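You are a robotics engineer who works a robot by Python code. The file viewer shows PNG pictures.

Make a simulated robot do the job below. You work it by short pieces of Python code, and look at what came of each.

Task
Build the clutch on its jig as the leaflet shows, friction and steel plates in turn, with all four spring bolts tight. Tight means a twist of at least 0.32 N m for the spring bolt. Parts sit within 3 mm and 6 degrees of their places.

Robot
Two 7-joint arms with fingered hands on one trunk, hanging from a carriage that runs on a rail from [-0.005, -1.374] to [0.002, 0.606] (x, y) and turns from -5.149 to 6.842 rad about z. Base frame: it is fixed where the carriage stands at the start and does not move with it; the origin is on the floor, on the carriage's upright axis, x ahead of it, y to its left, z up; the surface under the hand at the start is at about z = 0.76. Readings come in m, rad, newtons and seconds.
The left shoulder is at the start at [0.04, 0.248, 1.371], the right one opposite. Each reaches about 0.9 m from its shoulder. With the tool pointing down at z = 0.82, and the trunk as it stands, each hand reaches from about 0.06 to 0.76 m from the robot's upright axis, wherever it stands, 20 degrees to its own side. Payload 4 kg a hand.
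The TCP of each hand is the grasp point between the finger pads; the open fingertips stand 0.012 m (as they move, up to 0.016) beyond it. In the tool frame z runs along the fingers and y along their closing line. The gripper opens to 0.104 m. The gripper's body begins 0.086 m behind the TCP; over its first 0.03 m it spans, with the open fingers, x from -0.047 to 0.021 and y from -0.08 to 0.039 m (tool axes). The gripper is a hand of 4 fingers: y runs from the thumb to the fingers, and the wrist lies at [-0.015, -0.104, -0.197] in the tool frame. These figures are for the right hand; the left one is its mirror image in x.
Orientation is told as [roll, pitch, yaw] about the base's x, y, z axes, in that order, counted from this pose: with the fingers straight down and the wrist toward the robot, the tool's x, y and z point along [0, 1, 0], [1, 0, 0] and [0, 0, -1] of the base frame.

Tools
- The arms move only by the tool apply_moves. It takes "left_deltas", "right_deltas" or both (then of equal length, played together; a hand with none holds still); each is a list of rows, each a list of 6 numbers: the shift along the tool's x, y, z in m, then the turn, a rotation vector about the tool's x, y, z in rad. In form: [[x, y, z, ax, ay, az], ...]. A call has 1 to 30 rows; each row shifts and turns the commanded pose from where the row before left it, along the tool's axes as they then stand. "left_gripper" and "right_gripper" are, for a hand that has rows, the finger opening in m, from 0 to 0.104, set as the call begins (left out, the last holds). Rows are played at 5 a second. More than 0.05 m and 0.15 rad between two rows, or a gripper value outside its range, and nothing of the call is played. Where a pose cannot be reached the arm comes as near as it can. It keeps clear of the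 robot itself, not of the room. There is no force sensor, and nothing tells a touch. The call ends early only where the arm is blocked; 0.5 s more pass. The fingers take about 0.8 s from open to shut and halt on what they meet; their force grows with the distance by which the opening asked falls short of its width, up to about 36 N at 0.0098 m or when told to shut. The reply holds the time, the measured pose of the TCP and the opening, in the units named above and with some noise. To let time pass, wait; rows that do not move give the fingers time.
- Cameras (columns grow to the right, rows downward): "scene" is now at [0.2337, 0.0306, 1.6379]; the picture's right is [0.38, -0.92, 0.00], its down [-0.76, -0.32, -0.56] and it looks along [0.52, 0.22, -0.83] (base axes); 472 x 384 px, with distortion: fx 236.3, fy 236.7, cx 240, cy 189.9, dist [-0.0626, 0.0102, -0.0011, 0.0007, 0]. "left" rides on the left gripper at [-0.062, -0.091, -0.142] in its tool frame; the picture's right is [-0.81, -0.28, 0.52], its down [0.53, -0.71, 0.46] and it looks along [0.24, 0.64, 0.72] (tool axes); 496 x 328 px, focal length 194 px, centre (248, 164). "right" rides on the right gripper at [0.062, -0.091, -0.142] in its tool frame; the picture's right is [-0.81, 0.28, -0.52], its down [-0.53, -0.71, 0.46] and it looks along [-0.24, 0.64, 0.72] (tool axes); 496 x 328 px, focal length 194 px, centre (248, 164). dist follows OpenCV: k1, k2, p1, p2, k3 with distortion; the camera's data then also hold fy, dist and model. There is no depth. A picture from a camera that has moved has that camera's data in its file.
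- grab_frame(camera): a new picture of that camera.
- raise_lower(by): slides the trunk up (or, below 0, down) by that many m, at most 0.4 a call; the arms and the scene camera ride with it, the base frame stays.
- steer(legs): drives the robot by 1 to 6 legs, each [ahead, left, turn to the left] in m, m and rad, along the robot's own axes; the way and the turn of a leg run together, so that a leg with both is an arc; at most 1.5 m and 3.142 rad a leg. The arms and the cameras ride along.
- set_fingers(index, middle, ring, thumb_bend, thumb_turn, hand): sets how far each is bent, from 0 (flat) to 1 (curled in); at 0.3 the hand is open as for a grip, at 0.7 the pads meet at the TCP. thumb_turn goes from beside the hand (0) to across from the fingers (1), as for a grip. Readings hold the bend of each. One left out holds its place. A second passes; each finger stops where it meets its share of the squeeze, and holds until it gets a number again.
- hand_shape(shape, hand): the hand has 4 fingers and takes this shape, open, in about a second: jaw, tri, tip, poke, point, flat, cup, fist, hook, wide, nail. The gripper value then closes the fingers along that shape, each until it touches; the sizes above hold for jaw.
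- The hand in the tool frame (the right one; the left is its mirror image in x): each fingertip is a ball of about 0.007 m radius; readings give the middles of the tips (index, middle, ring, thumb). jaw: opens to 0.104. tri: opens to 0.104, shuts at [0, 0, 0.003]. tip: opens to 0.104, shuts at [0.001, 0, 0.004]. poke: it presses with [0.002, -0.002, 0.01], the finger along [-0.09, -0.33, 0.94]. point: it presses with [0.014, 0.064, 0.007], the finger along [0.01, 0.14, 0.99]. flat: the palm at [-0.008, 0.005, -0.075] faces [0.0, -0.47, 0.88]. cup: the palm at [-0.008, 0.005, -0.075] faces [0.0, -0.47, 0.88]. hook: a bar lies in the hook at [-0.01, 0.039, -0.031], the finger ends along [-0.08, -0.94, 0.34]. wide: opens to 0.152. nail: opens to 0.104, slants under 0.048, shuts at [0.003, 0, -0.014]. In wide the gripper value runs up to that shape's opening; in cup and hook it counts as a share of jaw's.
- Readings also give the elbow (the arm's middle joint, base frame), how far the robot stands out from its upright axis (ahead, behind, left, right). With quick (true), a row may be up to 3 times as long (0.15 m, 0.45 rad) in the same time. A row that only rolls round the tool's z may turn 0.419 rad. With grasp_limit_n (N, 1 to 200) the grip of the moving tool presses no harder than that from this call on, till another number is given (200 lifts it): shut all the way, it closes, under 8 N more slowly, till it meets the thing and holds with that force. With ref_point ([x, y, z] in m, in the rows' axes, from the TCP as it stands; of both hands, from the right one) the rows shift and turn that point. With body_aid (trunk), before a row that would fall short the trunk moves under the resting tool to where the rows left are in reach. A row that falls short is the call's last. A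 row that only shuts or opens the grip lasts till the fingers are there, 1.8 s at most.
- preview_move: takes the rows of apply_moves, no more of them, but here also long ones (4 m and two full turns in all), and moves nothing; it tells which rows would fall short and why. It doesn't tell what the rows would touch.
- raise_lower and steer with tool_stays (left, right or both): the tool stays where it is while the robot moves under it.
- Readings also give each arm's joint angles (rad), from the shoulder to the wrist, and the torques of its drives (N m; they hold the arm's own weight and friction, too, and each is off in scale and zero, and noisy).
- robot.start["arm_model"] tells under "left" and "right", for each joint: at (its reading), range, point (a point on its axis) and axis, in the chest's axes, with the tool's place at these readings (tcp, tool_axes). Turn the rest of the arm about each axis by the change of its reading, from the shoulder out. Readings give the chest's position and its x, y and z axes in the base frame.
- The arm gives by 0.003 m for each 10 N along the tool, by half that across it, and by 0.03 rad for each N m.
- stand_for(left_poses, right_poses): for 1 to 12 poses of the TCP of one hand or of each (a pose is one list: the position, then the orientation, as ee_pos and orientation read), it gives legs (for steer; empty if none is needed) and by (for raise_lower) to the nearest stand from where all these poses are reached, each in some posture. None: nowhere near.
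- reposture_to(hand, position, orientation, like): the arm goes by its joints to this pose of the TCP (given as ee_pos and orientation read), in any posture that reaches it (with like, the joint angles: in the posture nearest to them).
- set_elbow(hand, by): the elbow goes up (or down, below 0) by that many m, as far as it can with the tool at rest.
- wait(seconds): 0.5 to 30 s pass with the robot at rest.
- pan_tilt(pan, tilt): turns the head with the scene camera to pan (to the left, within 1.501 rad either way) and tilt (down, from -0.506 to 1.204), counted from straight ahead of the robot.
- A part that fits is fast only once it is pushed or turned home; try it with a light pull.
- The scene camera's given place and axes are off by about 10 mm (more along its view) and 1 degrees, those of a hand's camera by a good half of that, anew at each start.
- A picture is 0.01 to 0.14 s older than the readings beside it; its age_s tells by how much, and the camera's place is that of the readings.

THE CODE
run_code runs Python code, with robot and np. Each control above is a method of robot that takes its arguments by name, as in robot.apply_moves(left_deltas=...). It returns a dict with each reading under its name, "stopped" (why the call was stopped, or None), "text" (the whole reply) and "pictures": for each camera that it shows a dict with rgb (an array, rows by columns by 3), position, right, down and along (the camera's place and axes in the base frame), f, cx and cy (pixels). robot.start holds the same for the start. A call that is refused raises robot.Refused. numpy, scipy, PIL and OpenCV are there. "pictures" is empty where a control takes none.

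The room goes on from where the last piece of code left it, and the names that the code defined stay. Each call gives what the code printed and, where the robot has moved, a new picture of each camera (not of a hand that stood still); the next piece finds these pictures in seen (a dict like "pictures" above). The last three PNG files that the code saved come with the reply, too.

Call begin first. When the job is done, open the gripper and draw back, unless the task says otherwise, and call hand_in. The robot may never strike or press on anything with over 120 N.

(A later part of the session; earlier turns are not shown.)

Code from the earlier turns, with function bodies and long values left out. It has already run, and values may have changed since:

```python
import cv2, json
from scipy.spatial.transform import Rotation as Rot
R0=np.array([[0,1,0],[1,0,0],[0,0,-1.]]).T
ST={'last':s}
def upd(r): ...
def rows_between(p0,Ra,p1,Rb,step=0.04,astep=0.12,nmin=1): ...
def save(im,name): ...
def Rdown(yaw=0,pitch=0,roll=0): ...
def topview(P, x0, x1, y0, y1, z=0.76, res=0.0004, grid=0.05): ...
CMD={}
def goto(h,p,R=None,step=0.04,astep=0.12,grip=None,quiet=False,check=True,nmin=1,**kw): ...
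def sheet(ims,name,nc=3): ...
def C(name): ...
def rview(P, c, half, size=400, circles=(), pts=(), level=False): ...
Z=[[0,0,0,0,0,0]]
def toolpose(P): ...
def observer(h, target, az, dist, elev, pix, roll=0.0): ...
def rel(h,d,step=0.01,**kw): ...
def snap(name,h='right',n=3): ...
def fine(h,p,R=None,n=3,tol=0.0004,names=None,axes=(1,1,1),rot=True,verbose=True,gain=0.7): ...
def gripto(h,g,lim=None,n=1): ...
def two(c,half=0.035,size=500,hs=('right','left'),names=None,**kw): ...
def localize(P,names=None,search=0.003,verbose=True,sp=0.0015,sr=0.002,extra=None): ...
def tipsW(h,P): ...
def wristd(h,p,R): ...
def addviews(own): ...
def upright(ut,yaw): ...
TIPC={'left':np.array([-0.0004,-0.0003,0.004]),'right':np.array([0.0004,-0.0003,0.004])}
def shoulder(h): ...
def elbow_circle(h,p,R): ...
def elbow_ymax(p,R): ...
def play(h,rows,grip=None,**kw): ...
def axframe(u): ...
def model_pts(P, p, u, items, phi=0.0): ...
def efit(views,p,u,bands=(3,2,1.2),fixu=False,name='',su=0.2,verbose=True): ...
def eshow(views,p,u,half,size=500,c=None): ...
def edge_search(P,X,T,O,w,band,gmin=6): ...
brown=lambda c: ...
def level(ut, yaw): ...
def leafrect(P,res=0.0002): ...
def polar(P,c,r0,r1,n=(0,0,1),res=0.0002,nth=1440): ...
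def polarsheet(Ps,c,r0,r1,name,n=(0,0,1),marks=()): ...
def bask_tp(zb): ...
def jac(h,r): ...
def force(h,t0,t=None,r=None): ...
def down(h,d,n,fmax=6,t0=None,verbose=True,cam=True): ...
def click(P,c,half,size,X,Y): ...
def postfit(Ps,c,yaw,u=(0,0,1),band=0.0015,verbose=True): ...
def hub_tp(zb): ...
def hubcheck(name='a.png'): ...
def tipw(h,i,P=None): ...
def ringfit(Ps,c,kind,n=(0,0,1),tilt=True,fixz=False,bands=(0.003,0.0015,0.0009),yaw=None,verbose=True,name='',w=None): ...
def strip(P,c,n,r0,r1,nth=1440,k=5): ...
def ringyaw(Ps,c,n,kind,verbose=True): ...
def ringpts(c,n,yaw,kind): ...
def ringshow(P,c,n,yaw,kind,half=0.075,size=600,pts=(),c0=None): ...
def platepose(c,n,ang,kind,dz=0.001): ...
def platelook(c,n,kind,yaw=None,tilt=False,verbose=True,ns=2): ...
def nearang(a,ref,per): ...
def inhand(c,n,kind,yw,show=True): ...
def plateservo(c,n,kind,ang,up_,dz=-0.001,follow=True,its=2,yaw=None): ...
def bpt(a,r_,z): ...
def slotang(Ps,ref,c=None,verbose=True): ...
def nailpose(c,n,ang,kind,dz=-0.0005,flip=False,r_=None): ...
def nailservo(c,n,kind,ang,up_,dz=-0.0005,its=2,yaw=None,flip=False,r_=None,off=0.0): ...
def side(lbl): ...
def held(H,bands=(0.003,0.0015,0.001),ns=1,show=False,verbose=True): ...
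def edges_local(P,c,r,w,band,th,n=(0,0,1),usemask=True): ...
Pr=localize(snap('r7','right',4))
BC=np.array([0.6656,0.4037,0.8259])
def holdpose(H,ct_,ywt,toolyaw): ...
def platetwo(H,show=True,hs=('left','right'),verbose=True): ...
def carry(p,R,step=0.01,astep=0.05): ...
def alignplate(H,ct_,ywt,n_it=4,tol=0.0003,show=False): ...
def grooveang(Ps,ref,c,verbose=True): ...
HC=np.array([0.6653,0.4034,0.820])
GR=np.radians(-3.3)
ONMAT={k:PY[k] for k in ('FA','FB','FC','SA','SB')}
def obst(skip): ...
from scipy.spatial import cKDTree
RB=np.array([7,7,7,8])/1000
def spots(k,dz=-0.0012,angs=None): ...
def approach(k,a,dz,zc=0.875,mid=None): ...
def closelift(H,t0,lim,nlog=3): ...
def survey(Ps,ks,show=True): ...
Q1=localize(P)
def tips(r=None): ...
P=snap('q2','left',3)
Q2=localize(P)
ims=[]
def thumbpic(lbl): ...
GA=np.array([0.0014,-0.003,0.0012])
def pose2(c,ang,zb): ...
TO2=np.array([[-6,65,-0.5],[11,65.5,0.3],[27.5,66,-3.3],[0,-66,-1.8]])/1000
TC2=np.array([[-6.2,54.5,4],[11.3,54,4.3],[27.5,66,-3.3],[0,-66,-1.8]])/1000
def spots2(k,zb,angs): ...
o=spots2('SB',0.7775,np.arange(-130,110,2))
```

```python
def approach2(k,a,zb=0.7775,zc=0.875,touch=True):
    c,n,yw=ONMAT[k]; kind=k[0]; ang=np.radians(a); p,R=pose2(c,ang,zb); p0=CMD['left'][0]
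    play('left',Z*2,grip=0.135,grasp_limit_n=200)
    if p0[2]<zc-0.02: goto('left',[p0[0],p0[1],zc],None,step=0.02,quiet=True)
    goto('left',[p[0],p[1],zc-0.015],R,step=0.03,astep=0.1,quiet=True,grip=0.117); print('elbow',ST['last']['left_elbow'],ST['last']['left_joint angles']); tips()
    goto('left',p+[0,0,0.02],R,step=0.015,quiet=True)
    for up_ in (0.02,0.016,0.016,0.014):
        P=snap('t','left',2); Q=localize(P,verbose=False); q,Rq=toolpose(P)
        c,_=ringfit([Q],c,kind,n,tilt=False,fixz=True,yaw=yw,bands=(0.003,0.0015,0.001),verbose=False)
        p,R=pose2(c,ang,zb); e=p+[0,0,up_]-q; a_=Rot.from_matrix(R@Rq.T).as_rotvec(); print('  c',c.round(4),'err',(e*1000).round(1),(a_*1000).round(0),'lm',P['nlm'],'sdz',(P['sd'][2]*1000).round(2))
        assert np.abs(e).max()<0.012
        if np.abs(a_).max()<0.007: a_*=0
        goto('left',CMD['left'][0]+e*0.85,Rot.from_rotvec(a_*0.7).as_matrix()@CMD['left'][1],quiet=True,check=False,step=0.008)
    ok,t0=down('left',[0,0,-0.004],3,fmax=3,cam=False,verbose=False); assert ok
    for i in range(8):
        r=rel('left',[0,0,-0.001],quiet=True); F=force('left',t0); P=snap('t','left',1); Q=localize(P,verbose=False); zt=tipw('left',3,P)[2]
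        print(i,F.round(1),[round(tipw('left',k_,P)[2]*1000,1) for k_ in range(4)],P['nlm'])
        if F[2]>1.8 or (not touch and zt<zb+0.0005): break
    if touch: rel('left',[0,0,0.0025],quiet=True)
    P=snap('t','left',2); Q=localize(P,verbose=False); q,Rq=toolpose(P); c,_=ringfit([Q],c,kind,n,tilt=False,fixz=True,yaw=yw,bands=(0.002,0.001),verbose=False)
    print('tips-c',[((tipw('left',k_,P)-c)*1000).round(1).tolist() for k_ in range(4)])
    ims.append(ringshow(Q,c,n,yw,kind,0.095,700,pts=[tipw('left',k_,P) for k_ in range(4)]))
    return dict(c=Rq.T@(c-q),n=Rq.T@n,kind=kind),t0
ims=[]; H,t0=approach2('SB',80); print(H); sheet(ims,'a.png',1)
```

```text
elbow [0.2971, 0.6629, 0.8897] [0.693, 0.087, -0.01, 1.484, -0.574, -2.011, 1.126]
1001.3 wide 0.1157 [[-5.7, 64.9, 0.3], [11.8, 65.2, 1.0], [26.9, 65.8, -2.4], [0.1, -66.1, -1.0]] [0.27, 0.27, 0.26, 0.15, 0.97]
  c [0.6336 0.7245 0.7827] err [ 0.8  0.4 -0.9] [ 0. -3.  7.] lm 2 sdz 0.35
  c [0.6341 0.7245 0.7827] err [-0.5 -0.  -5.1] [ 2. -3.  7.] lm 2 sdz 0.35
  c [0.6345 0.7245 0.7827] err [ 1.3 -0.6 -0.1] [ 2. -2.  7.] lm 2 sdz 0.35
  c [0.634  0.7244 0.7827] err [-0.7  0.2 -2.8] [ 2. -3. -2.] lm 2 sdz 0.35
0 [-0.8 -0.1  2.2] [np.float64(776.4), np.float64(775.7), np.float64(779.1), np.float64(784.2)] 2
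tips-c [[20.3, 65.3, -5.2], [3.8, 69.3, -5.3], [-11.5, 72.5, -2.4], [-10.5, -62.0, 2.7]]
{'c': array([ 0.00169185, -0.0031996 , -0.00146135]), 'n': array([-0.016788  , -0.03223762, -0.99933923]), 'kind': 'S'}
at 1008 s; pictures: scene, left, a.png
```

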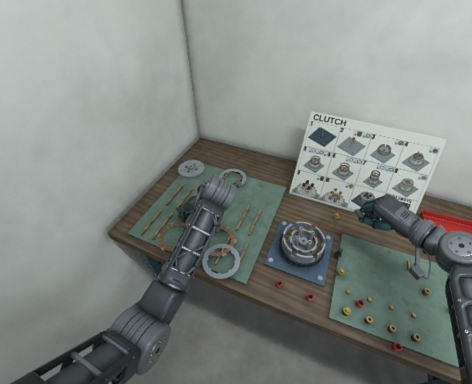

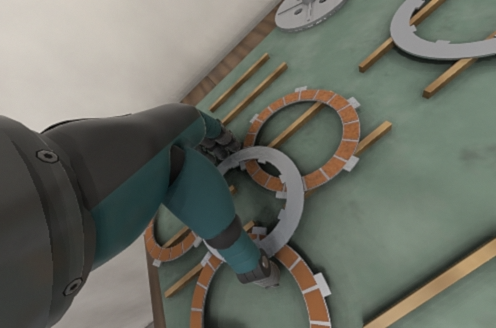

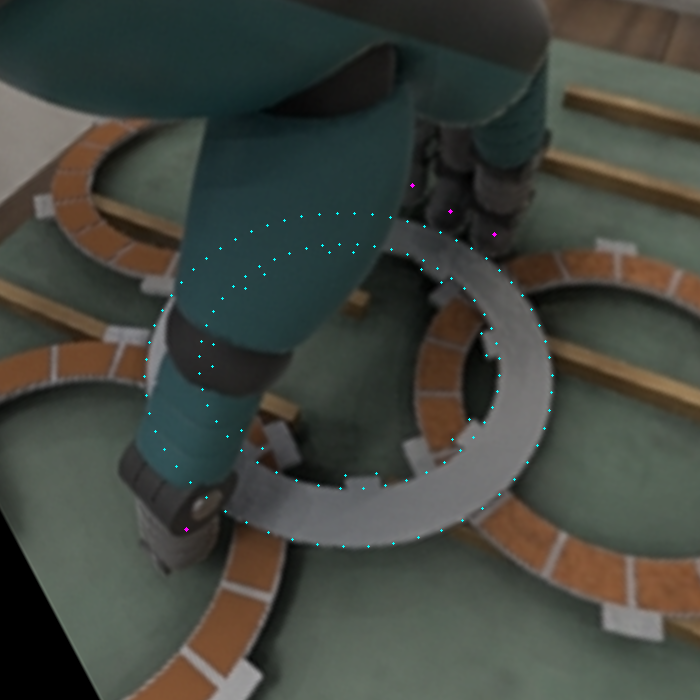

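```python
rel('left',[0,0,0.025],step=0.01,quiet=True)
def pose2(c,ang,zb):
    R=Rdown(ang-0.02)@Rot.from_rotvec([-0.045,0,0]).as_matrix(); return np.array([c[0],c[1],zb])-R@GA,R
TO2[3]=TC2[3]=[0,-0.066,-0.0012]
ONMAT['SB']=(np.array([0.6335,0.7245,0.7825]),np.array([0.01,0.005,1]),np.radians(29.6))
o=spots2('SB',0.7775,np.arange(-130,110,2))
for x in o:
    if min(x[1])>0: print(x)
ims=[]; H,t0=approach2('SB',79,zc=0.845); print(H); sheet(ims,'a.png',1)
```

```text
(80.0, [1.1, 13.9, 10.6, 0.4], np.float64(0.555))
elbow [0.2795, 0.6595, 0.8726] [0.625, 0.079, -0.054, 1.477, -0.637, -1.934, 1.168]
1011.8 wide 0.1234 [[-5.1, 66.2, -2.5], [10.9, 65.9, 0.3], [27.3, 66.8, -3.9], [0.4, -68.9, -4.3]] [0.27, 0.26, 0.25, 0.01, 1.0]
  c [0.6339 0.7241 0.7825] err [-0.6  1.  -0.9] [ 2. -3.  1.] lm 2 sdz 0.37
  c [0.6343 0.7241 0.7825] err [-0.4  0.7 -4.4] [ 4. -4.  1.] lm 2 sdz 0.36
  c [0.6337 0.7241 0.7825] err [ 0.2 -1.  -0.8] [ 3. -5. -0.] lm 2 sdz 0.35
  c [0.6336 0.724  0.7825] err [ 0.1 -1.1 -2.4] [ 3. -5. -1.] lm 2 sdz 0.35
0 [-0.5 -0.7  1. ] [np.float64(784.6), np.float64(783.0), np.float64(787.4), np.float64(780.1)] 2
1 [-0.4 -0.3  0.5] [np.float64(783.1), np.float64(781.5), np.float64(785.8), np.float64(778.5)] 2
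2 [-0.5 -0.5  1. ] [np.float64(782.0), np.float64(780.4), np.float64(784.8), np.float64(777.5)] 2
3 [-0.5 -0.5  0.9] [np.float64(781.3), np.float64(779.7), np.float64(784.1), np.float64(776.8)] 2
4 [-0.2 -0.4  0.5] [np.float64(780.9), np.float64(779.2), np.float64(783.6), np.float64(776.4)] 2
5 [-0.5 -0.3  2.1] [np.float64(779.5), np.float64(777.9), np.float64(782.3), np.float64(775.1)] 2
tips-c [[20.7, 65.4, -1.7], [5.3, 69.5, -3.3], [-10.4, 73.1, 1.1], [-12.0, -61.8, -5.8]]
{'c': array([ 0.00147021, -0.00301726, -0.00560469]), 'n': array([-0.00519719,  0.04403761, -0.99907891]), 'kind': 'S'}
at 1020 s; pictures: scene, left, a.png
```

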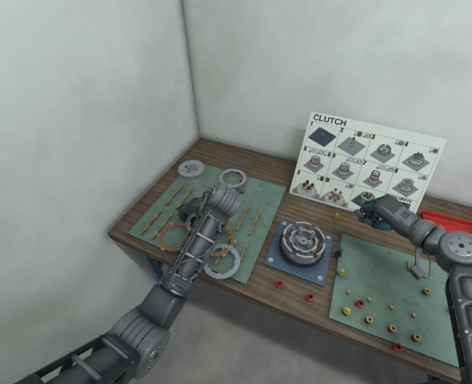

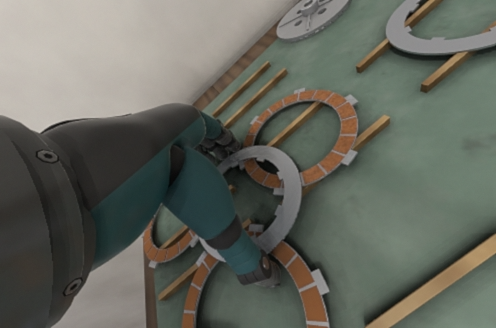

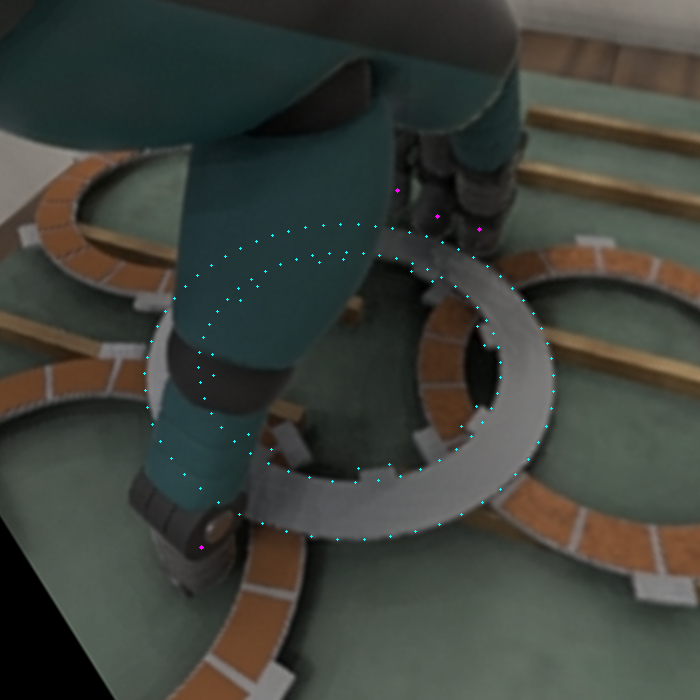

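```python
ims=[]; rel('left',[0,0,0.0008],quiet=True); tips()
r=play('left',Z,grasp_limit_n=3); tips()
r=upd(robot.set_fingers(hand='left',index=0.45,middle=0.45)); tips()
for i in range(3): r=upd(robot.wait(seconds=0.8)); tips()
H['c']=H['c']+[0,-0.002,0.001]; H=held(H,show=True); print('F',force('left',t0).round(1))
for i in range(4):
    rel('left',[0,0,0.002],quiet=True); H=held(H,show=i==3); tips()
for i in range(3):
    r=upd(robot.wait(seconds=1.5)); H=held(H,show=i==2)
sheet(ims,'a.png',3)
```

```text
1020.9 wide 0.1169 [[-5.0, 65.2, -1.4], [10.9, 65.9, 0.3], [27.0, 66.2, -4.0], [0.2, -66.1, -2.1]] [0.27, 0.26, 0.26, 0.11, 0.97]
1021.1 wide 0.1169 [[-5.0, 65.2, -1.4], [10.9, 65.9, 0.3], [27.0, 66.2, -4.0], [0.2, -66.1, -2.1]] [0.27, 0.26, 0.26, 0.11, 0.97]
1022.4 fingers 0.1073 [[-7.0, 56.1, 2.0], [10.8, 55.7, 2.7], [27.0, 66.2, -4.0], [0.2, -66.1, -2.1]] [0.34, 0.32, 0.26, 0.11, 0.97]
1023.2 fingers 0.1032 [[-7.1, 50.5, 3.2], [12.8, 50.7, 3.7], [27.0, 66.2, -4.0], [-1.0, -67.3, -2.5]] [0.37, 0.36, 0.26, 0.08, 0.97]
1024.0 fingers 0.1036 [[-6.4, 50.7, 3.9], [12.8, 50.7, 3.7], [27.0, 66.2, -4.0], [0.0, -67.1, -2.6]] [0.36, 0.37, 0.26, 0.11, 0.97]
1024.8 fingers 0.1036 [[-6.4, 50.7, 3.9], [12.8, 50.7, 3.7], [27.0, 66.2, -4.0], [0.0, -67.1, -2.6]] [0.36, 0.37, 0.26, 0.11, 0.97]
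t=1024.8 z 0.7811 c [ 1.9 -8.8 -3.7] n [-0.022  0.037] ang -2.4 r,h [[60.4, -5.1], [60.7, -5.4], [79.1, 2.6], [58.2, -3.2]] gap 0.1036
F [-0.  -0.6  0.9]
t=1025.5 z 0.7833 c [ 2.1 -8.9 -3.3] n [-0.05   0.037] ang -2.7 r,h [[60.5, -4.5], [60.7, -5.3], [79.1, 2.3], [58.2, -2.7]] gap 0.1036
1025.5 fingers 0.1036 [[-6.4, 50.7, 3.9], [12.8, 50.7, 3.7], [27.0, 66.2, -4.0], [0.0, -67.1, -2.6]] [0.36, 0.37, 0.26, 0.11, 0.97]
t=1026.3 z 0.7848 c [ 2.1 -8.9 -3.1] n [-0.079  0.039] ang -2.6 r,h [[60.4, -4.0], [60.7, -5.3], [79.1, 1.8], [58.2, -2.6]] gap 0.1036
1026.3 fingers 0.1036 [[-6.4, 50.7, 3.9], [12.8, 50.7, 3.7], [27.0, 66.2, -4.0], [0.0, -67.1, -2.6]] [0.36, 0.37, 0.26, 0.11, 0.97]
t=1026.8 z 0.7872 c [ 2.  -8.9 -3.1] n [-0.101  0.039] ang -2.5 r,h [[60.4, -3.8], [60.7, -5.5], [79.1, 1.3], [58.2, -2.6]] gap 0.1036
1026.8 fingers 0.1036 [[-6.4, 50.7, 3.9], [12.8, 50.7, 3.7], [27.0, 66.2, -4.0], [0.0, -67.1, -2.6]] [0.36, 0.37, 0.26, 0.11, 0.97]
t=1027.2 z 0.7875 c [ 2.1 -8.9 -3.1] n [-0.099  0.04 ] ang -2.4 r,h [[60.5, -3.8], [60.7, -5.5], [79.2, 1.4], [58.1, -2.6]] gap 0.1036
1027.2 fingers 0.1036 [[-6.4, 50.7, 3.9], [12.8, 50.7, 3.7], [27.0, 66.2, -4.0], [0.0, -67.1, -2.6]] [0.36, 0.37, 0.26, 0.11, 0.97]
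t=1028.7 z 0.7873 c [ 2.  -9.  -3.1] n [-0.098  0.039] ang -2.4 r,h [[60.5, -3.8], [60.8, -5.5], [79.2, 1.4], [58.1, -2.6]] gap 0.1036
t=1030.2 z 0.7873 c [ 2.  -9.  -3.1] n [-0.098  0.042] ang -2.4 r,h [[60.6, -3.7], [60.8, -5.4], [79.2, 1.6], [58.1, -2.8]] gap 0.1036
t=1031.7 z 0.7873 c [ 2.  -9.  -3.2] n [-0.099  0.039] ang -2.4 r,h [[60.5, -3.8], [60.8, -5.5], [79.2, 1.3], [58.1, -2.6]] gap 0.1036
at 1032 s; pictures: scene, left, a.png
```

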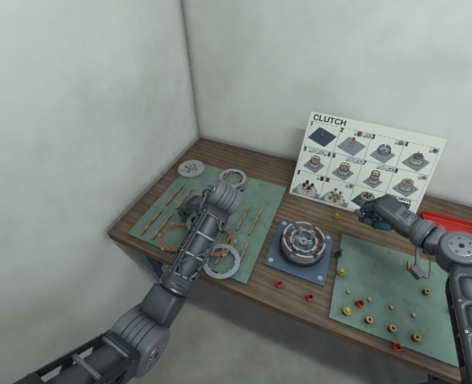

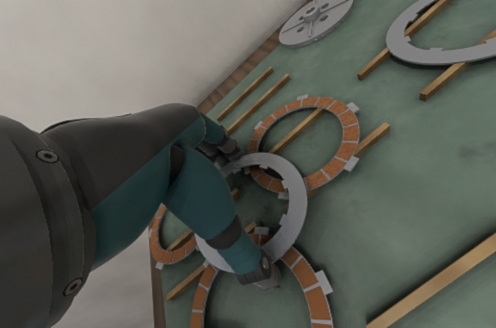

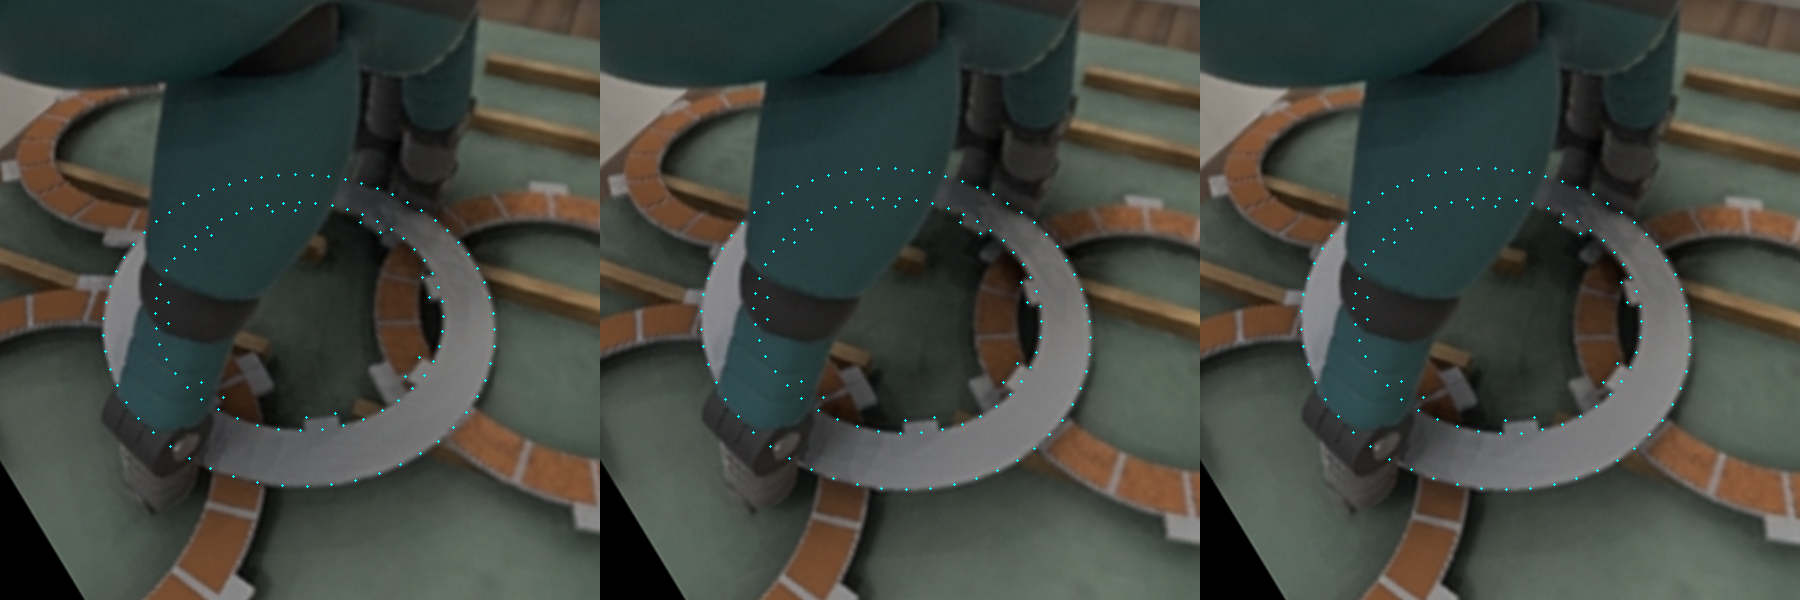

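```python
ims=[]
for i in range(3):
    rel('left',[0,0,0.003],quiet=True); H=held(H)
for i in range(3):
    r=upd(robot.wait(seconds=1.5)); H=held(H,show=i==2)
sheet(ims,'a.png',1)
```

```text
t=1032.3 z 0.7917 c [ 2.  -8.9 -3.2] n [-0.102  0.038] ang -2.4 r,h [[60.5, -3.9], [60.7, -5.7], [79.1, 1.1], [58.2, -2.5]] gap 0.1036
t=1032.8 z 0.7964 c [ 2.  -9.  -3.2] n [-0.099  0.04 ] ang -2.5 r,h [[60.6, -3.8], [60.8, -5.5], [79.2, 1.4], [58.1, -2.7]] gap 0.1036
t=1033.3 z 0.7987 c [ 2.  -8.9 -3.2] n [-0.101  0.039] ang -2.5 r,h [[60.5, -3.9], [60.7, -5.7], [79.2, 1.1], [58.1, -2.7]] gap 0.1036
t=1034.8 z 0.7986 c [ 2.  -9.  -3.2] n [-0.101  0.039] ang -2.4 r,h [[60.6, -3.9], [60.8, -5.6], [79.2, 1.2], [58.1, -2.7]] gap 0.1036
t=1036.3 z 0.7986 c [ 2.  -9.  -3.2] n [-0.101  0.04 ] ang -2.4 r,h [[60.6, -3.8], [60.8, -5.6], [79.2, 1.3], [58.1, -2.7]] gap 0.1036
t=1037.8 z 0.7986 c [ 2.  -9.  -3.2] n [-0.1   0.04] ang -2.4 r,h [[60.6, -3.8], [60.8, -5.5], [79.2, 1.3], [58.1, -2.7]] gap 0.1036
at 1038 s; pictures: scene, left, a.png
```

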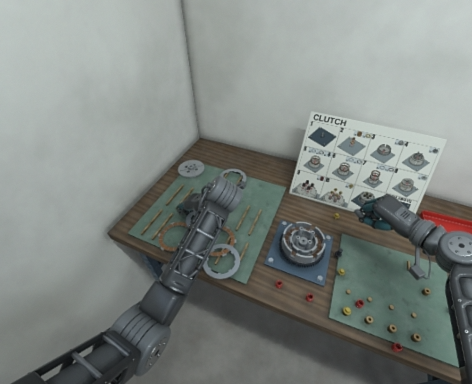

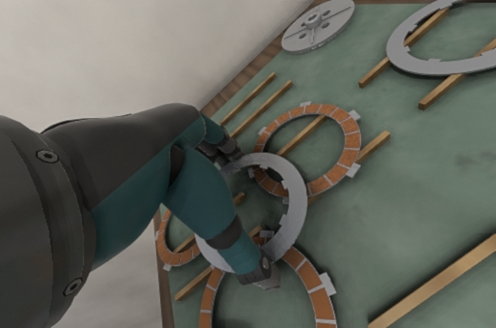

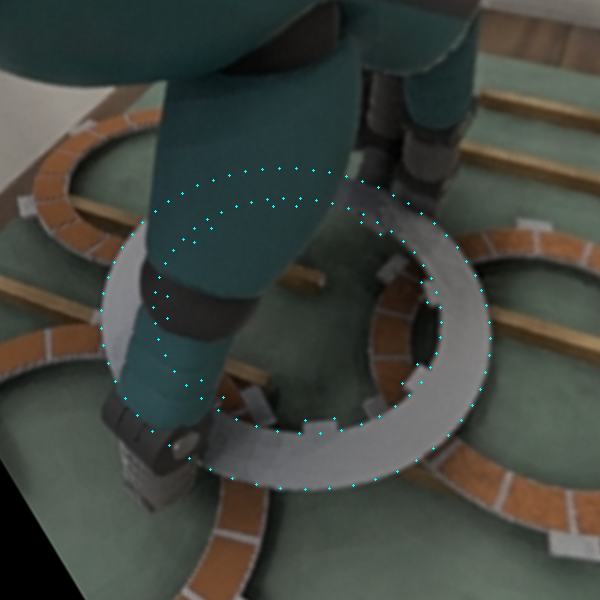

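```python
carry(CMD['left'][0]+[0,0,0.07],None,0.008); H=held(H,ns=2); H0=H
p,R=holdpose(H,[0.66,0.60,0.872],GR,0.0); carry(p,R,0.012,0.06); H=held(H,ns=2)
p,R=holdpose(H,[HC[0],HC[1],0.868],GR,-0.8); print(p,wristd('left',p,R)); carry(p,R,0.012,0.06); H1=held(H,ns=2)
ims=[]; c,n,yw,Qs=platetwo(H); sheet(ims,'a.png',2)
```

```text
t=1040.1 z 0.8673 c [ 2.  -9.  -2.9] n [-0.104  0.037] ang -2.1 r,h [[60.6, -3.7], [60.8, -5.5], [79.2, 1.2], [58.1, -2.3]] gap 0.1036
t=1045.4 z 0.8746 c [ 2.1 -8.8 -2.8] n [-0.122  0.032] ang -3.0 r,h [[60.4, -3.7], [60.5, -5.9], [79.0, 0.5], [58.3, -1.9]] gap 0.1035
[0.66980763 0.39536152 0.86571534] 0.580595100104477
t=1049.7 z 0.8691 c [ 2.  -8.9 -2.9] n [-0.139  0.037] ang -2.8 r,h [[60.5, -3.3], [60.7, -5.8], [79.2, 0.5], [58.2, -2.2]] gap 0.1035
 S c [0.6638 0.4002 0.8696] n [-0.009 -0.013  1.   ] pts 260 inl 0.78 rms 0.17
   pred [0.6639 0.4002 0.8697] [0.001 0.001] -3.54 yaws [-3.4  -2.99] lm [14, 8]
at 1050 s; pictures: scene, left, a.png
```

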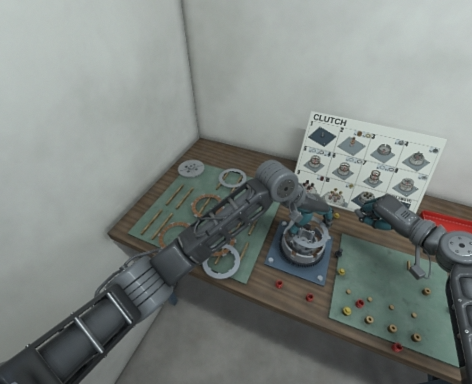

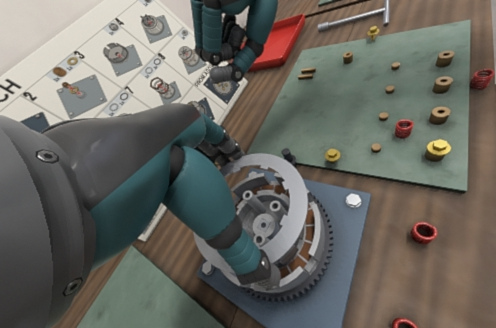

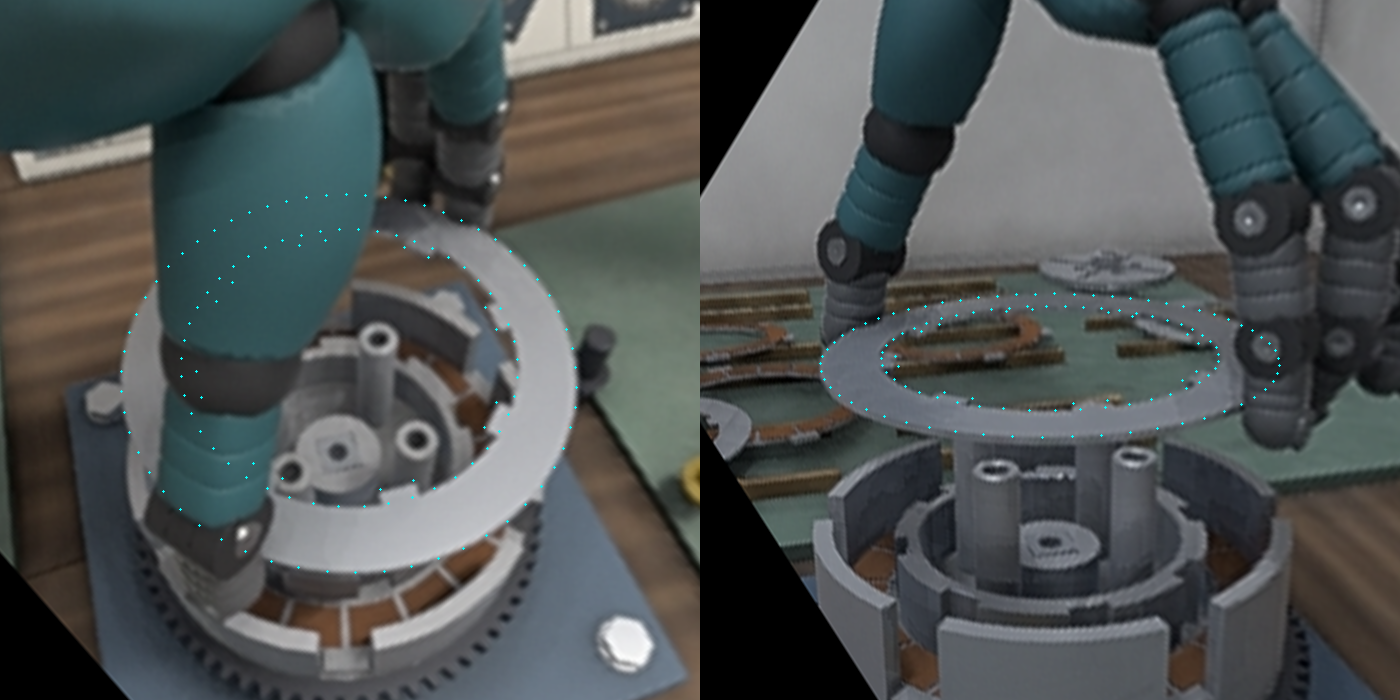

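```python
H=H1; H['c']=0.5*(H['c']+H0['c'])
rel('left',[0.0015,0.003,0],quiet=True)
rel('left',[0,0,-0.024],step=0.006,quiet=True); Hb=held(H,bands=(0.0012,0.001),ns=2)
ims=[]; c,n,yw,Qs=alignplate(H,[HC[0],HC[1],0.8392],GR,n_it=5,show=True); sheet(ims,'a.png',2); Hb=held(H,bands=(0.0012,0.001),ns=2)
```

```text
t=1051.9 z 0.8449 c [ 2.  -8.9 -2.9] n [-0.14   0.032] ang -2.8 r,h [[60.5, -3.7], [60.7, -6.1], [79.2, -0.0], [58.2, -1.9]] gap 0.1035
  err [-1.69  0.5  -7.29] rot [-14.  15.   1.] pred diff [ 0.1  0.  -0.2] yaws [41.66 41.67 41.6 ]
  err [ 0.37 -0.02  0.25] rot [ 1.  3. -1.] pred diff [0.1 0.1 0.1] yaws [41.65 41.77 41.67]
  err [-0.04 -0.13  0.35] rot [ 2.  3. -1.] pred diff [-0.1  0.1  0.2] yaws [41.65 41.75 41.56]
t=1052.9 z 0.8389 c [ 2.  -8.9 -2.7] n [-0.142  0.031] ang -2.7 r,h [[60.5, -3.5], [60.6, -6.1], [79.2, 0.0], [58.2, -1.6]] gap 0.1035
at 1053 s; pictures: scene, left, a.png
```

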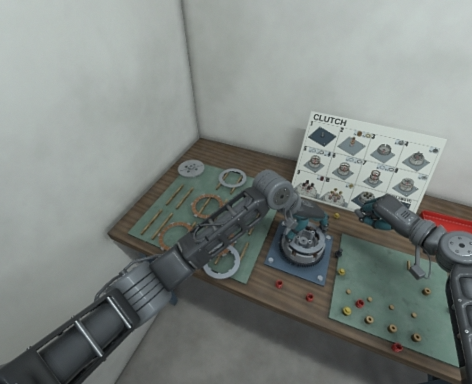

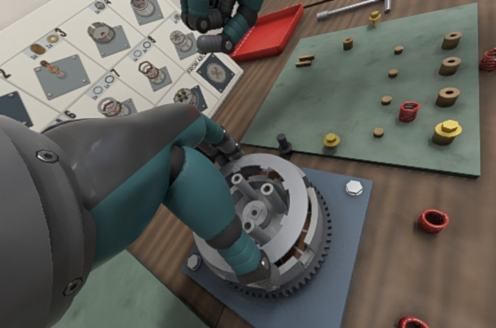

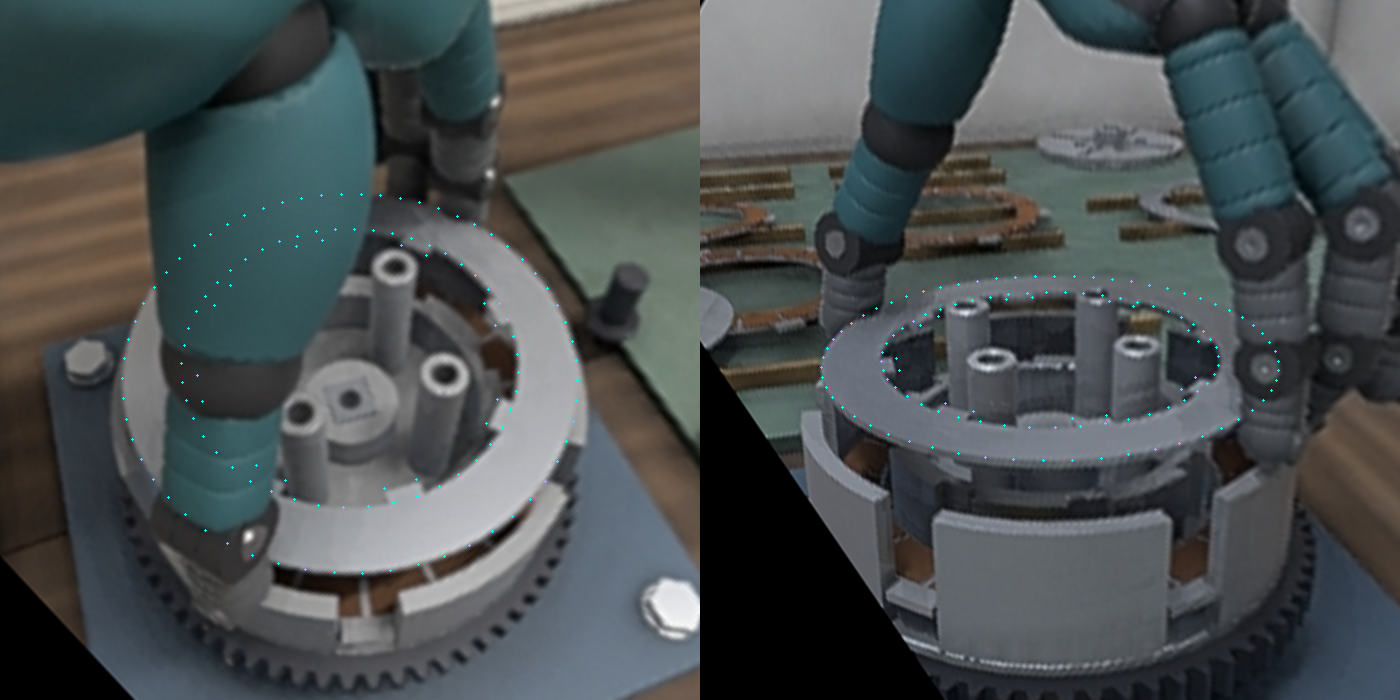

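```python
ims=[]
r=play('left',Z*4,grip=0.135,grasp_limit_n=200)
rel('left',[0,0,0.02],quiet=True)
Q=two(BC-[0,0,0.005],0.085,700,hs=('left','right')); sheet(ims,'a.png',2)
```

```text
at 1056 s; pictures: scene, left, a.png
```

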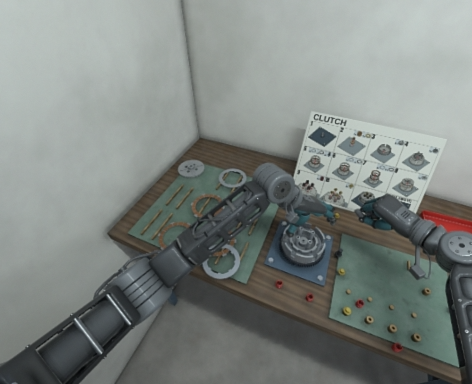

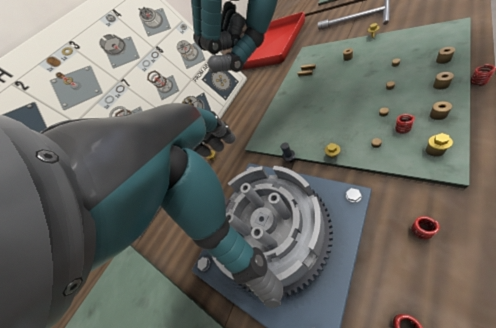

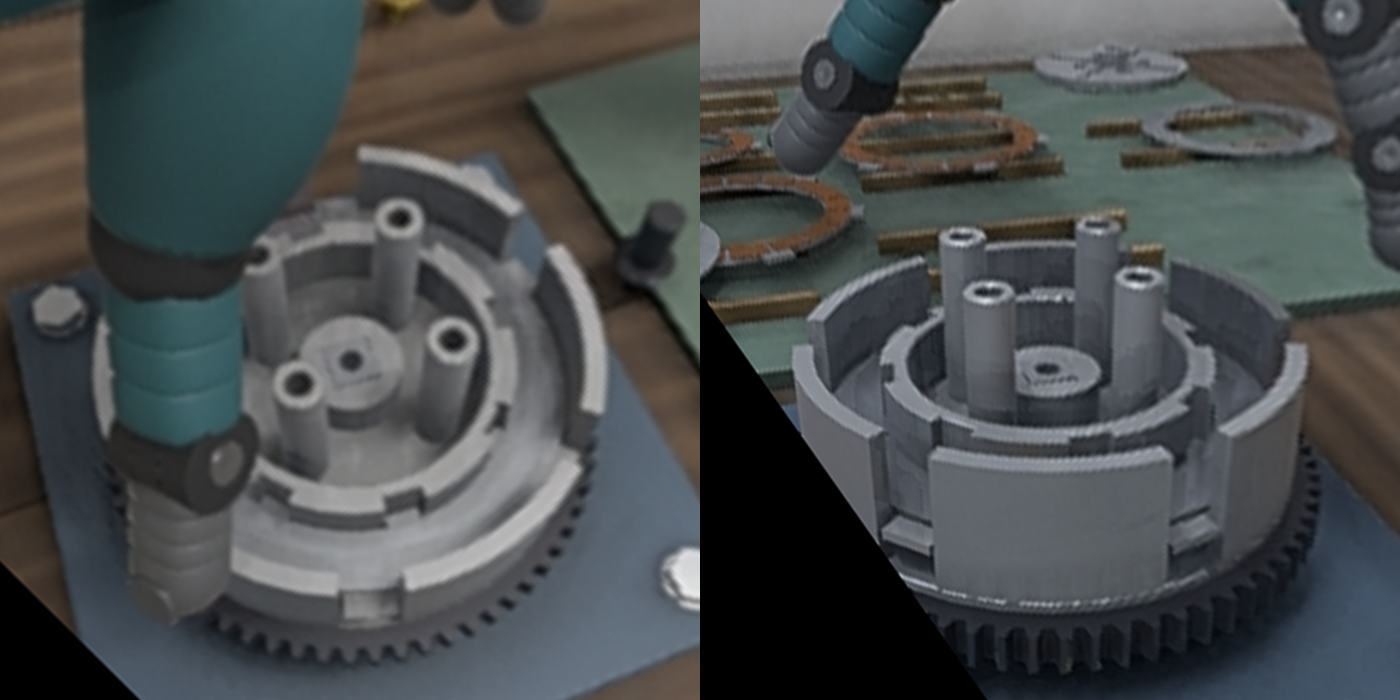

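```python
del ONMAT['SB']; DONE=['FD','SB']
rel('left',[0,0,0.04],step=0.02,quiet=True)
goto('left',[0.66,0.56,0.91],Rdown(-0.8),step=0.03,quiet=True)
upd(robot.hand_shape(shape='fist',hand='left'))
for nm in ('OBS1','OBS2','OBS3'): print(nm,globals()[nm][0].round(3),Rot.from_matrix(globals()[nm][1]@R0.T).as_euler('xyz').round(2))
PU=np.array([0.687,0.2946,0.798])
upd(robot.hand_shape(shape='tip',hand='right'))
goto('right',[0.70,0.27,0.90],Rdown(0.0),step=0.03,quiet=True,grip=0.03)
goto('right',[0.687,0.285,0.845],Rdown(0.0),step=0.02)
P=snap('u0','right',3); Qa=localize(P)
goto('right',[0.70,0.265,0.84],Rdown(0.5),step=0.02)
P=snap('u1','right',3); Qb=localize(P)
sheet([rview(Q_,PU-[0,0,0.019],0.03,600,pts=[PU,PU-[0,0,0.038]]) for Q_ in (Qa,Qb,Pr)],'a.png',3); print(ST['last']['right_fingertips'])
```

```text
OBS1 [0.776 0.532 0.88 ] [ 0.16 -0.49 -0.99]
OBS2 [0.759 0.506 0.871] [ 0.3  -0.82 -1.16]
OBS3 [0.742 0.551 0.875] [ 0.29 -0.9  -1.19]
t=1064.7 right [0.6849, 0.2846, 0.8475] [-0.002, 0.002, -0.001] gap 0.0291 err mm [-2.1 -0.4  2.5] mrad [-2.  2. -1.]
loc right [] 27 dv [-0.1  0.7 -0.9 -0.8  1.9 -0.1] sd [0.12 0.06 0.08 0.33 1.2  0.36] med res 0.34
t=1066.0 right [0.6987, 0.2646, 0.8411] [0.003, -0.002, 0.507] gap 0.0291 err mm [-1.3 -0.4  1.1] mrad [ 4. -0.  7.]
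loc right [] 29 dv [ 0.6  0.4  0.  -1.2  0.9 -8.2] sd [0.1  0.06 0.11 0.45 0.8  0.41] med res 0.34
[[0.0006, 0.0225, 0.0046], [-0.0095, -0.0033, -0.0477], [-0.0247, -0.0066, -0.0556], [-0.0001, -0.0233, 0.0031]]
at 1066 s; pictures: scene, right, left, a.png
```

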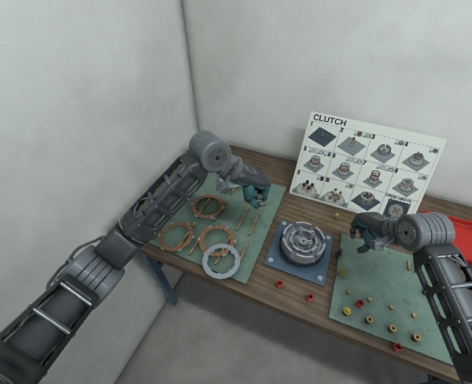

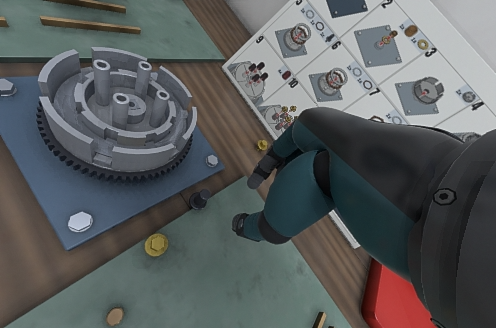

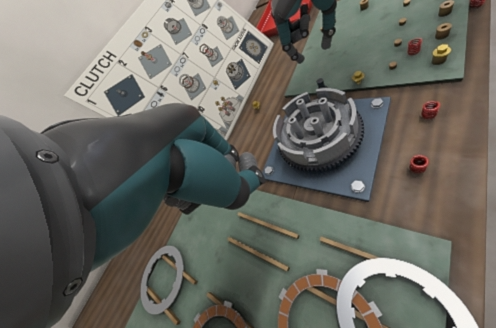

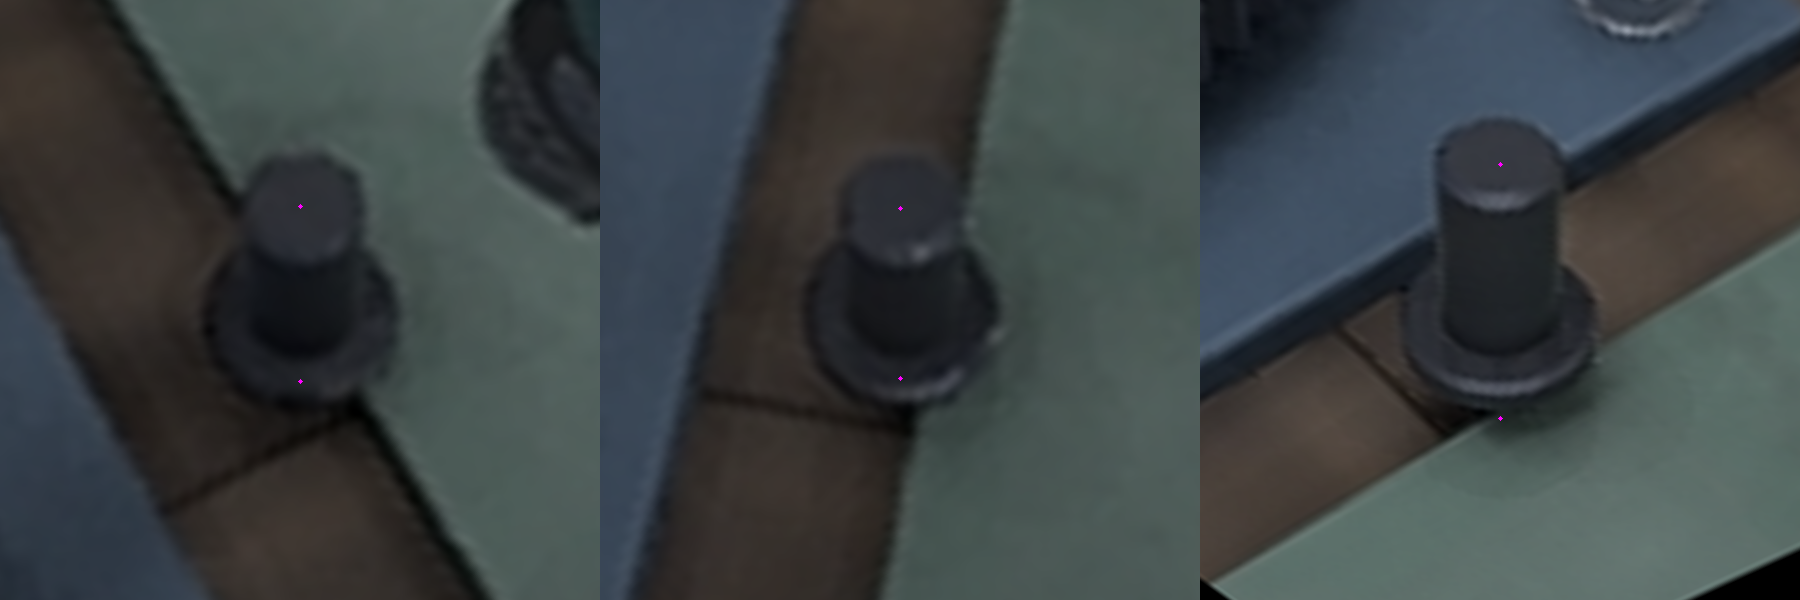

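```python
PUSH=[('s',-0.018,-0.003,0.006,None),('c',0,0.006,'far',1.3,None),('c',-0.0245,0.010,'near',2.2,None)]
pu,uu=efit([(Qa,PUSH),(Qb,PUSH),(Pr,PUSH)],PU,np.array([0,0,1.]),name='pusher',bands=(2,1.2,1.0),fixu=True)
R_=Rdown(0.0); tgt=np.array([pu[0],pu[1],0.7925])-R_@TIPC['right']
goto('right',tgt+[0,0,0.03],R_,step=0.015,quiet=True)
P=fine('right',tgt+[0,0,0.022],R_) if False else None
goto('right',tgt+[0,0,0.02],R_,step=0.01,quiet=True); P=fine('right',tgt+[0,0,0.02],R_)
rel('right',[0,0,-0.02],step=0.005,quiet=True); P=fine('right',tgt,R_,tol=0.0003)
ims=[rview(C(P),pu-[0,0,0.01],0.035,600,pts=[pu,tipw('right',0,P),tipw('right',3,P)])]
r=gripto('right',0.0,lim=3,n=8); P=snap('t','right',2); Q=localize(P,verbose=False); ims.append(rview(Q,pu-[0,0,0.01],0.035,600,pts=[pu]))
rel('right',[0,0,0.008],step=0.004,quiet=True); r=upd(robot.wait(seconds=1)); P=snap('t','right',2); Q=localize(P,verbose=False); ims.append(rview(Q,pu-[0,0,0.002],0.035,600,pts=[pu+[0,0,0.008]])); print(r['right_finger_gap'],r['right_fingertips'])
sheet(ims,'a.png',3)
```

```text
pusher p [0.6868 0.2945 0.7985] u [0. 0. 1.] n 171 inl 0.76
fine right [ 0.5 -0.3 -1.4] [-5.  0. -0.] lm8 -> [ 0.5  0.3 -0.5] [-4.  2. -0.] lm8 -> [-0.5  0.2 -0.2] [-4.  1.  0.] lm8 -> [0.1 0.5 0.7] [-5.  2. -0.] lm8
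fine right [-0.8 -0.3  0.2] [-3.  1. -1.] lm7 -> [-0.6  0.1  0.2] [-3.  0. -1.] lm7 -> [0.1 0.6 0.6] [-4.  1.  0.] lm7 -> [ 0.7  0.4 -0. ] [-2.  1.  0.] lm6
t=1074.2 grip right 0.0 -> gap 0.0086 tips [[0.0014, 0.0094, 0.004], [-0.0095, -0.0038, -0.0522], [-0.0249, -0.0075, -0.0607], [-0.0007, -0.014, 0.0025]]
0.0087 [[0.0014, 0.0094, 0.004], [-0.009, -0.0032, -0.0535], [-0.0249, -0.0075, -0.0607], [0.0007, -0.0137, 0.0031]]
at 1076 s; pictures: scene, right, a.png
```

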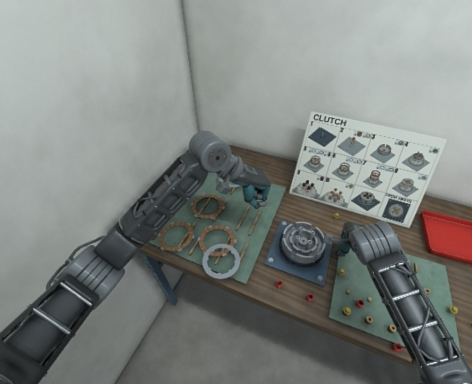

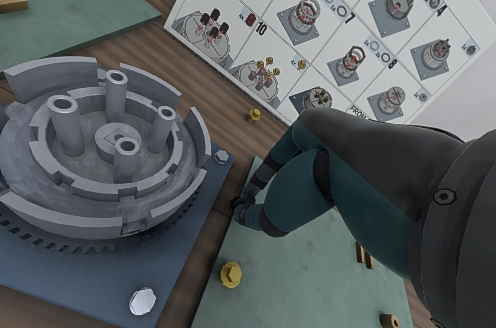

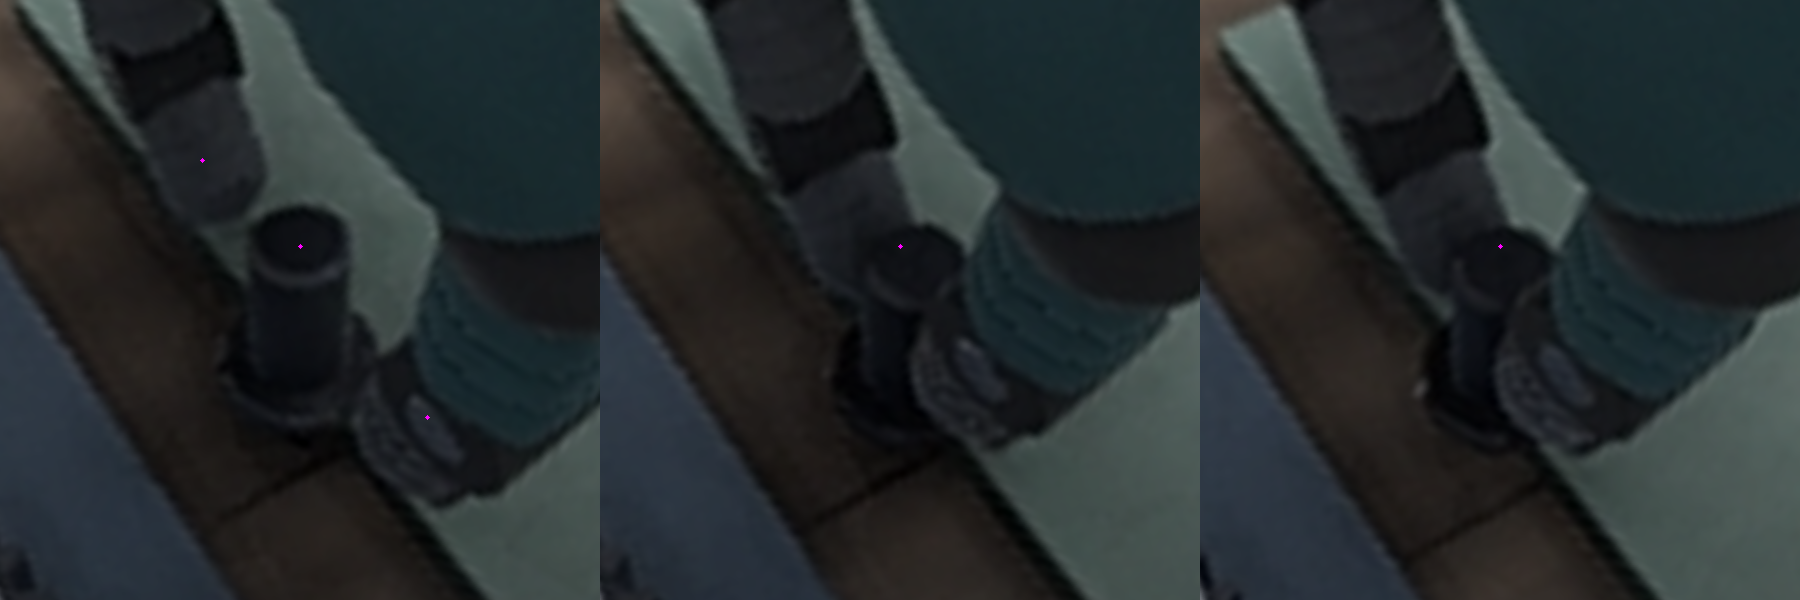

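```python
rel('right',[0,0,0.10],step=0.015,quiet=True)
p_,R_=observer('left',[0.665,0.4036,0.845],1.75,0.19,0.42,(400,130),0.6); print(p_.round(3),wristd('left',p_,R_))
print(robot.preview_move(left_deltas=rows_between(*CMD['left'],p_,R_,0.04,0.12))['text'])
print([ (p_+R_@np.array(x)).round(3) for x in ([0,0,-0.012],[0,0.04,-0.05],[0.047,0,-0.05],[0,-0.05,-0.05],[0.015,-0.104,-0.197],[-0.062,-0.091,-0.142])])
```

```text
[0.776 0.471 0.882] 0.6269354834540306
every row is in reach
left fingertips at the last pose, as now bent (base frame): [[0.745, 0.498, 0.922], [0.758, 0.507, 0.923], [0.767, 0.519, 0.928], [0.755, 0.456, 0.907]]
[array([0.771, 0.477, 0.891]), array([0.767, 0.467, 0.945]), array([0.794, 0.52 , 0.927]), array([0.739, 0.532, 0.888]), array([0.672, 0.649, 0.968]), array([0.634, 0.575, 0.923])]
at 1078 s; pictures: scene, right
```

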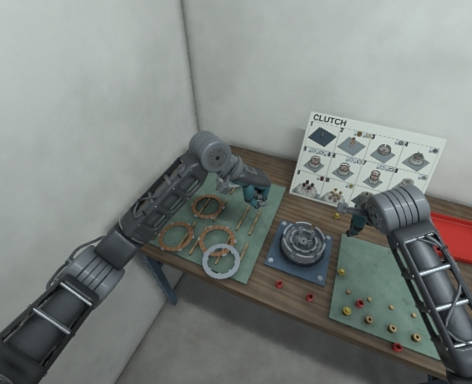

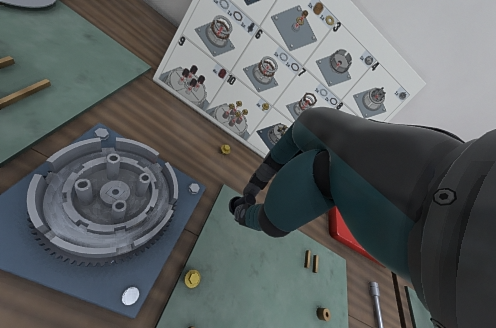

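```python
OBS4=(p_,R_); goto('left',p_,R_,step=0.03,quiet=True)
goto('right',[0.665,0.4036,0.895],Rdown(1.2),step=0.02,astep=0.08); print(ST['last']['right_joint angles'])
TV=[]; own=addviews('right'); ims=[rview(TV[0],[0,0,-0.017],0.03,600)]
goto('right',[0.665,0.4036,0.895],Rdown(-0.058),step=0.02,astep=0.08)
own=addviews('right'); ims+=[rview(TV[1],[0,0,-0.017],0.03,600),rview(own,[0,0,-0.017],0.03,600)]; sheet(ims,'a.png',3); print(ST['last']['right_finger_gap'])
```

```text
t=1083.5 right [0.665, 0.4034, 0.8961] [0.0, -0.002, 1.205] gap 0.0103 err mm [-0.  -0.2  1.1] mrad [ 2. -1.  5.]
[1.206, 0.014, -0.808, 0.876, 1.19, -1.333, -0.688]
loc right [] 38 dv [-0.5  1.2  0.6 -2.7 -0.9 -3.3] sd [0.11 0.07 0.11 0.36 0.76 0.55] med res 0.28
loc left [] 15 dv [-1.5 -1.5 -0.7  3.  -0.3  0.8] sd [0.23 0.11 0.24 0.58 1.11 0.54] med res 0.35
t=1087.2 right [0.6649, 0.4042, 0.8962] [-0.001, -0.004, -0.057] gap 0.0098 err mm [-0.1  0.6  1.2] mrad [-1. -4.  1.]
loc right [] 32 dv [ 0.3  0.7 -0.2  2.1 -1.5 -0.5] sd [0.11 0.07 0.07 0.34 0.75 0.37] med res 0.35
loc left [] 13 dv [-1.5 -1.2 -1.   2.7  0.   0.9] sd [0.27 0.14 0.3  0.6  1.12 0.57] med res 0.29
0.0098
at 1087 s; pictures: scene, right, left, a.png
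```

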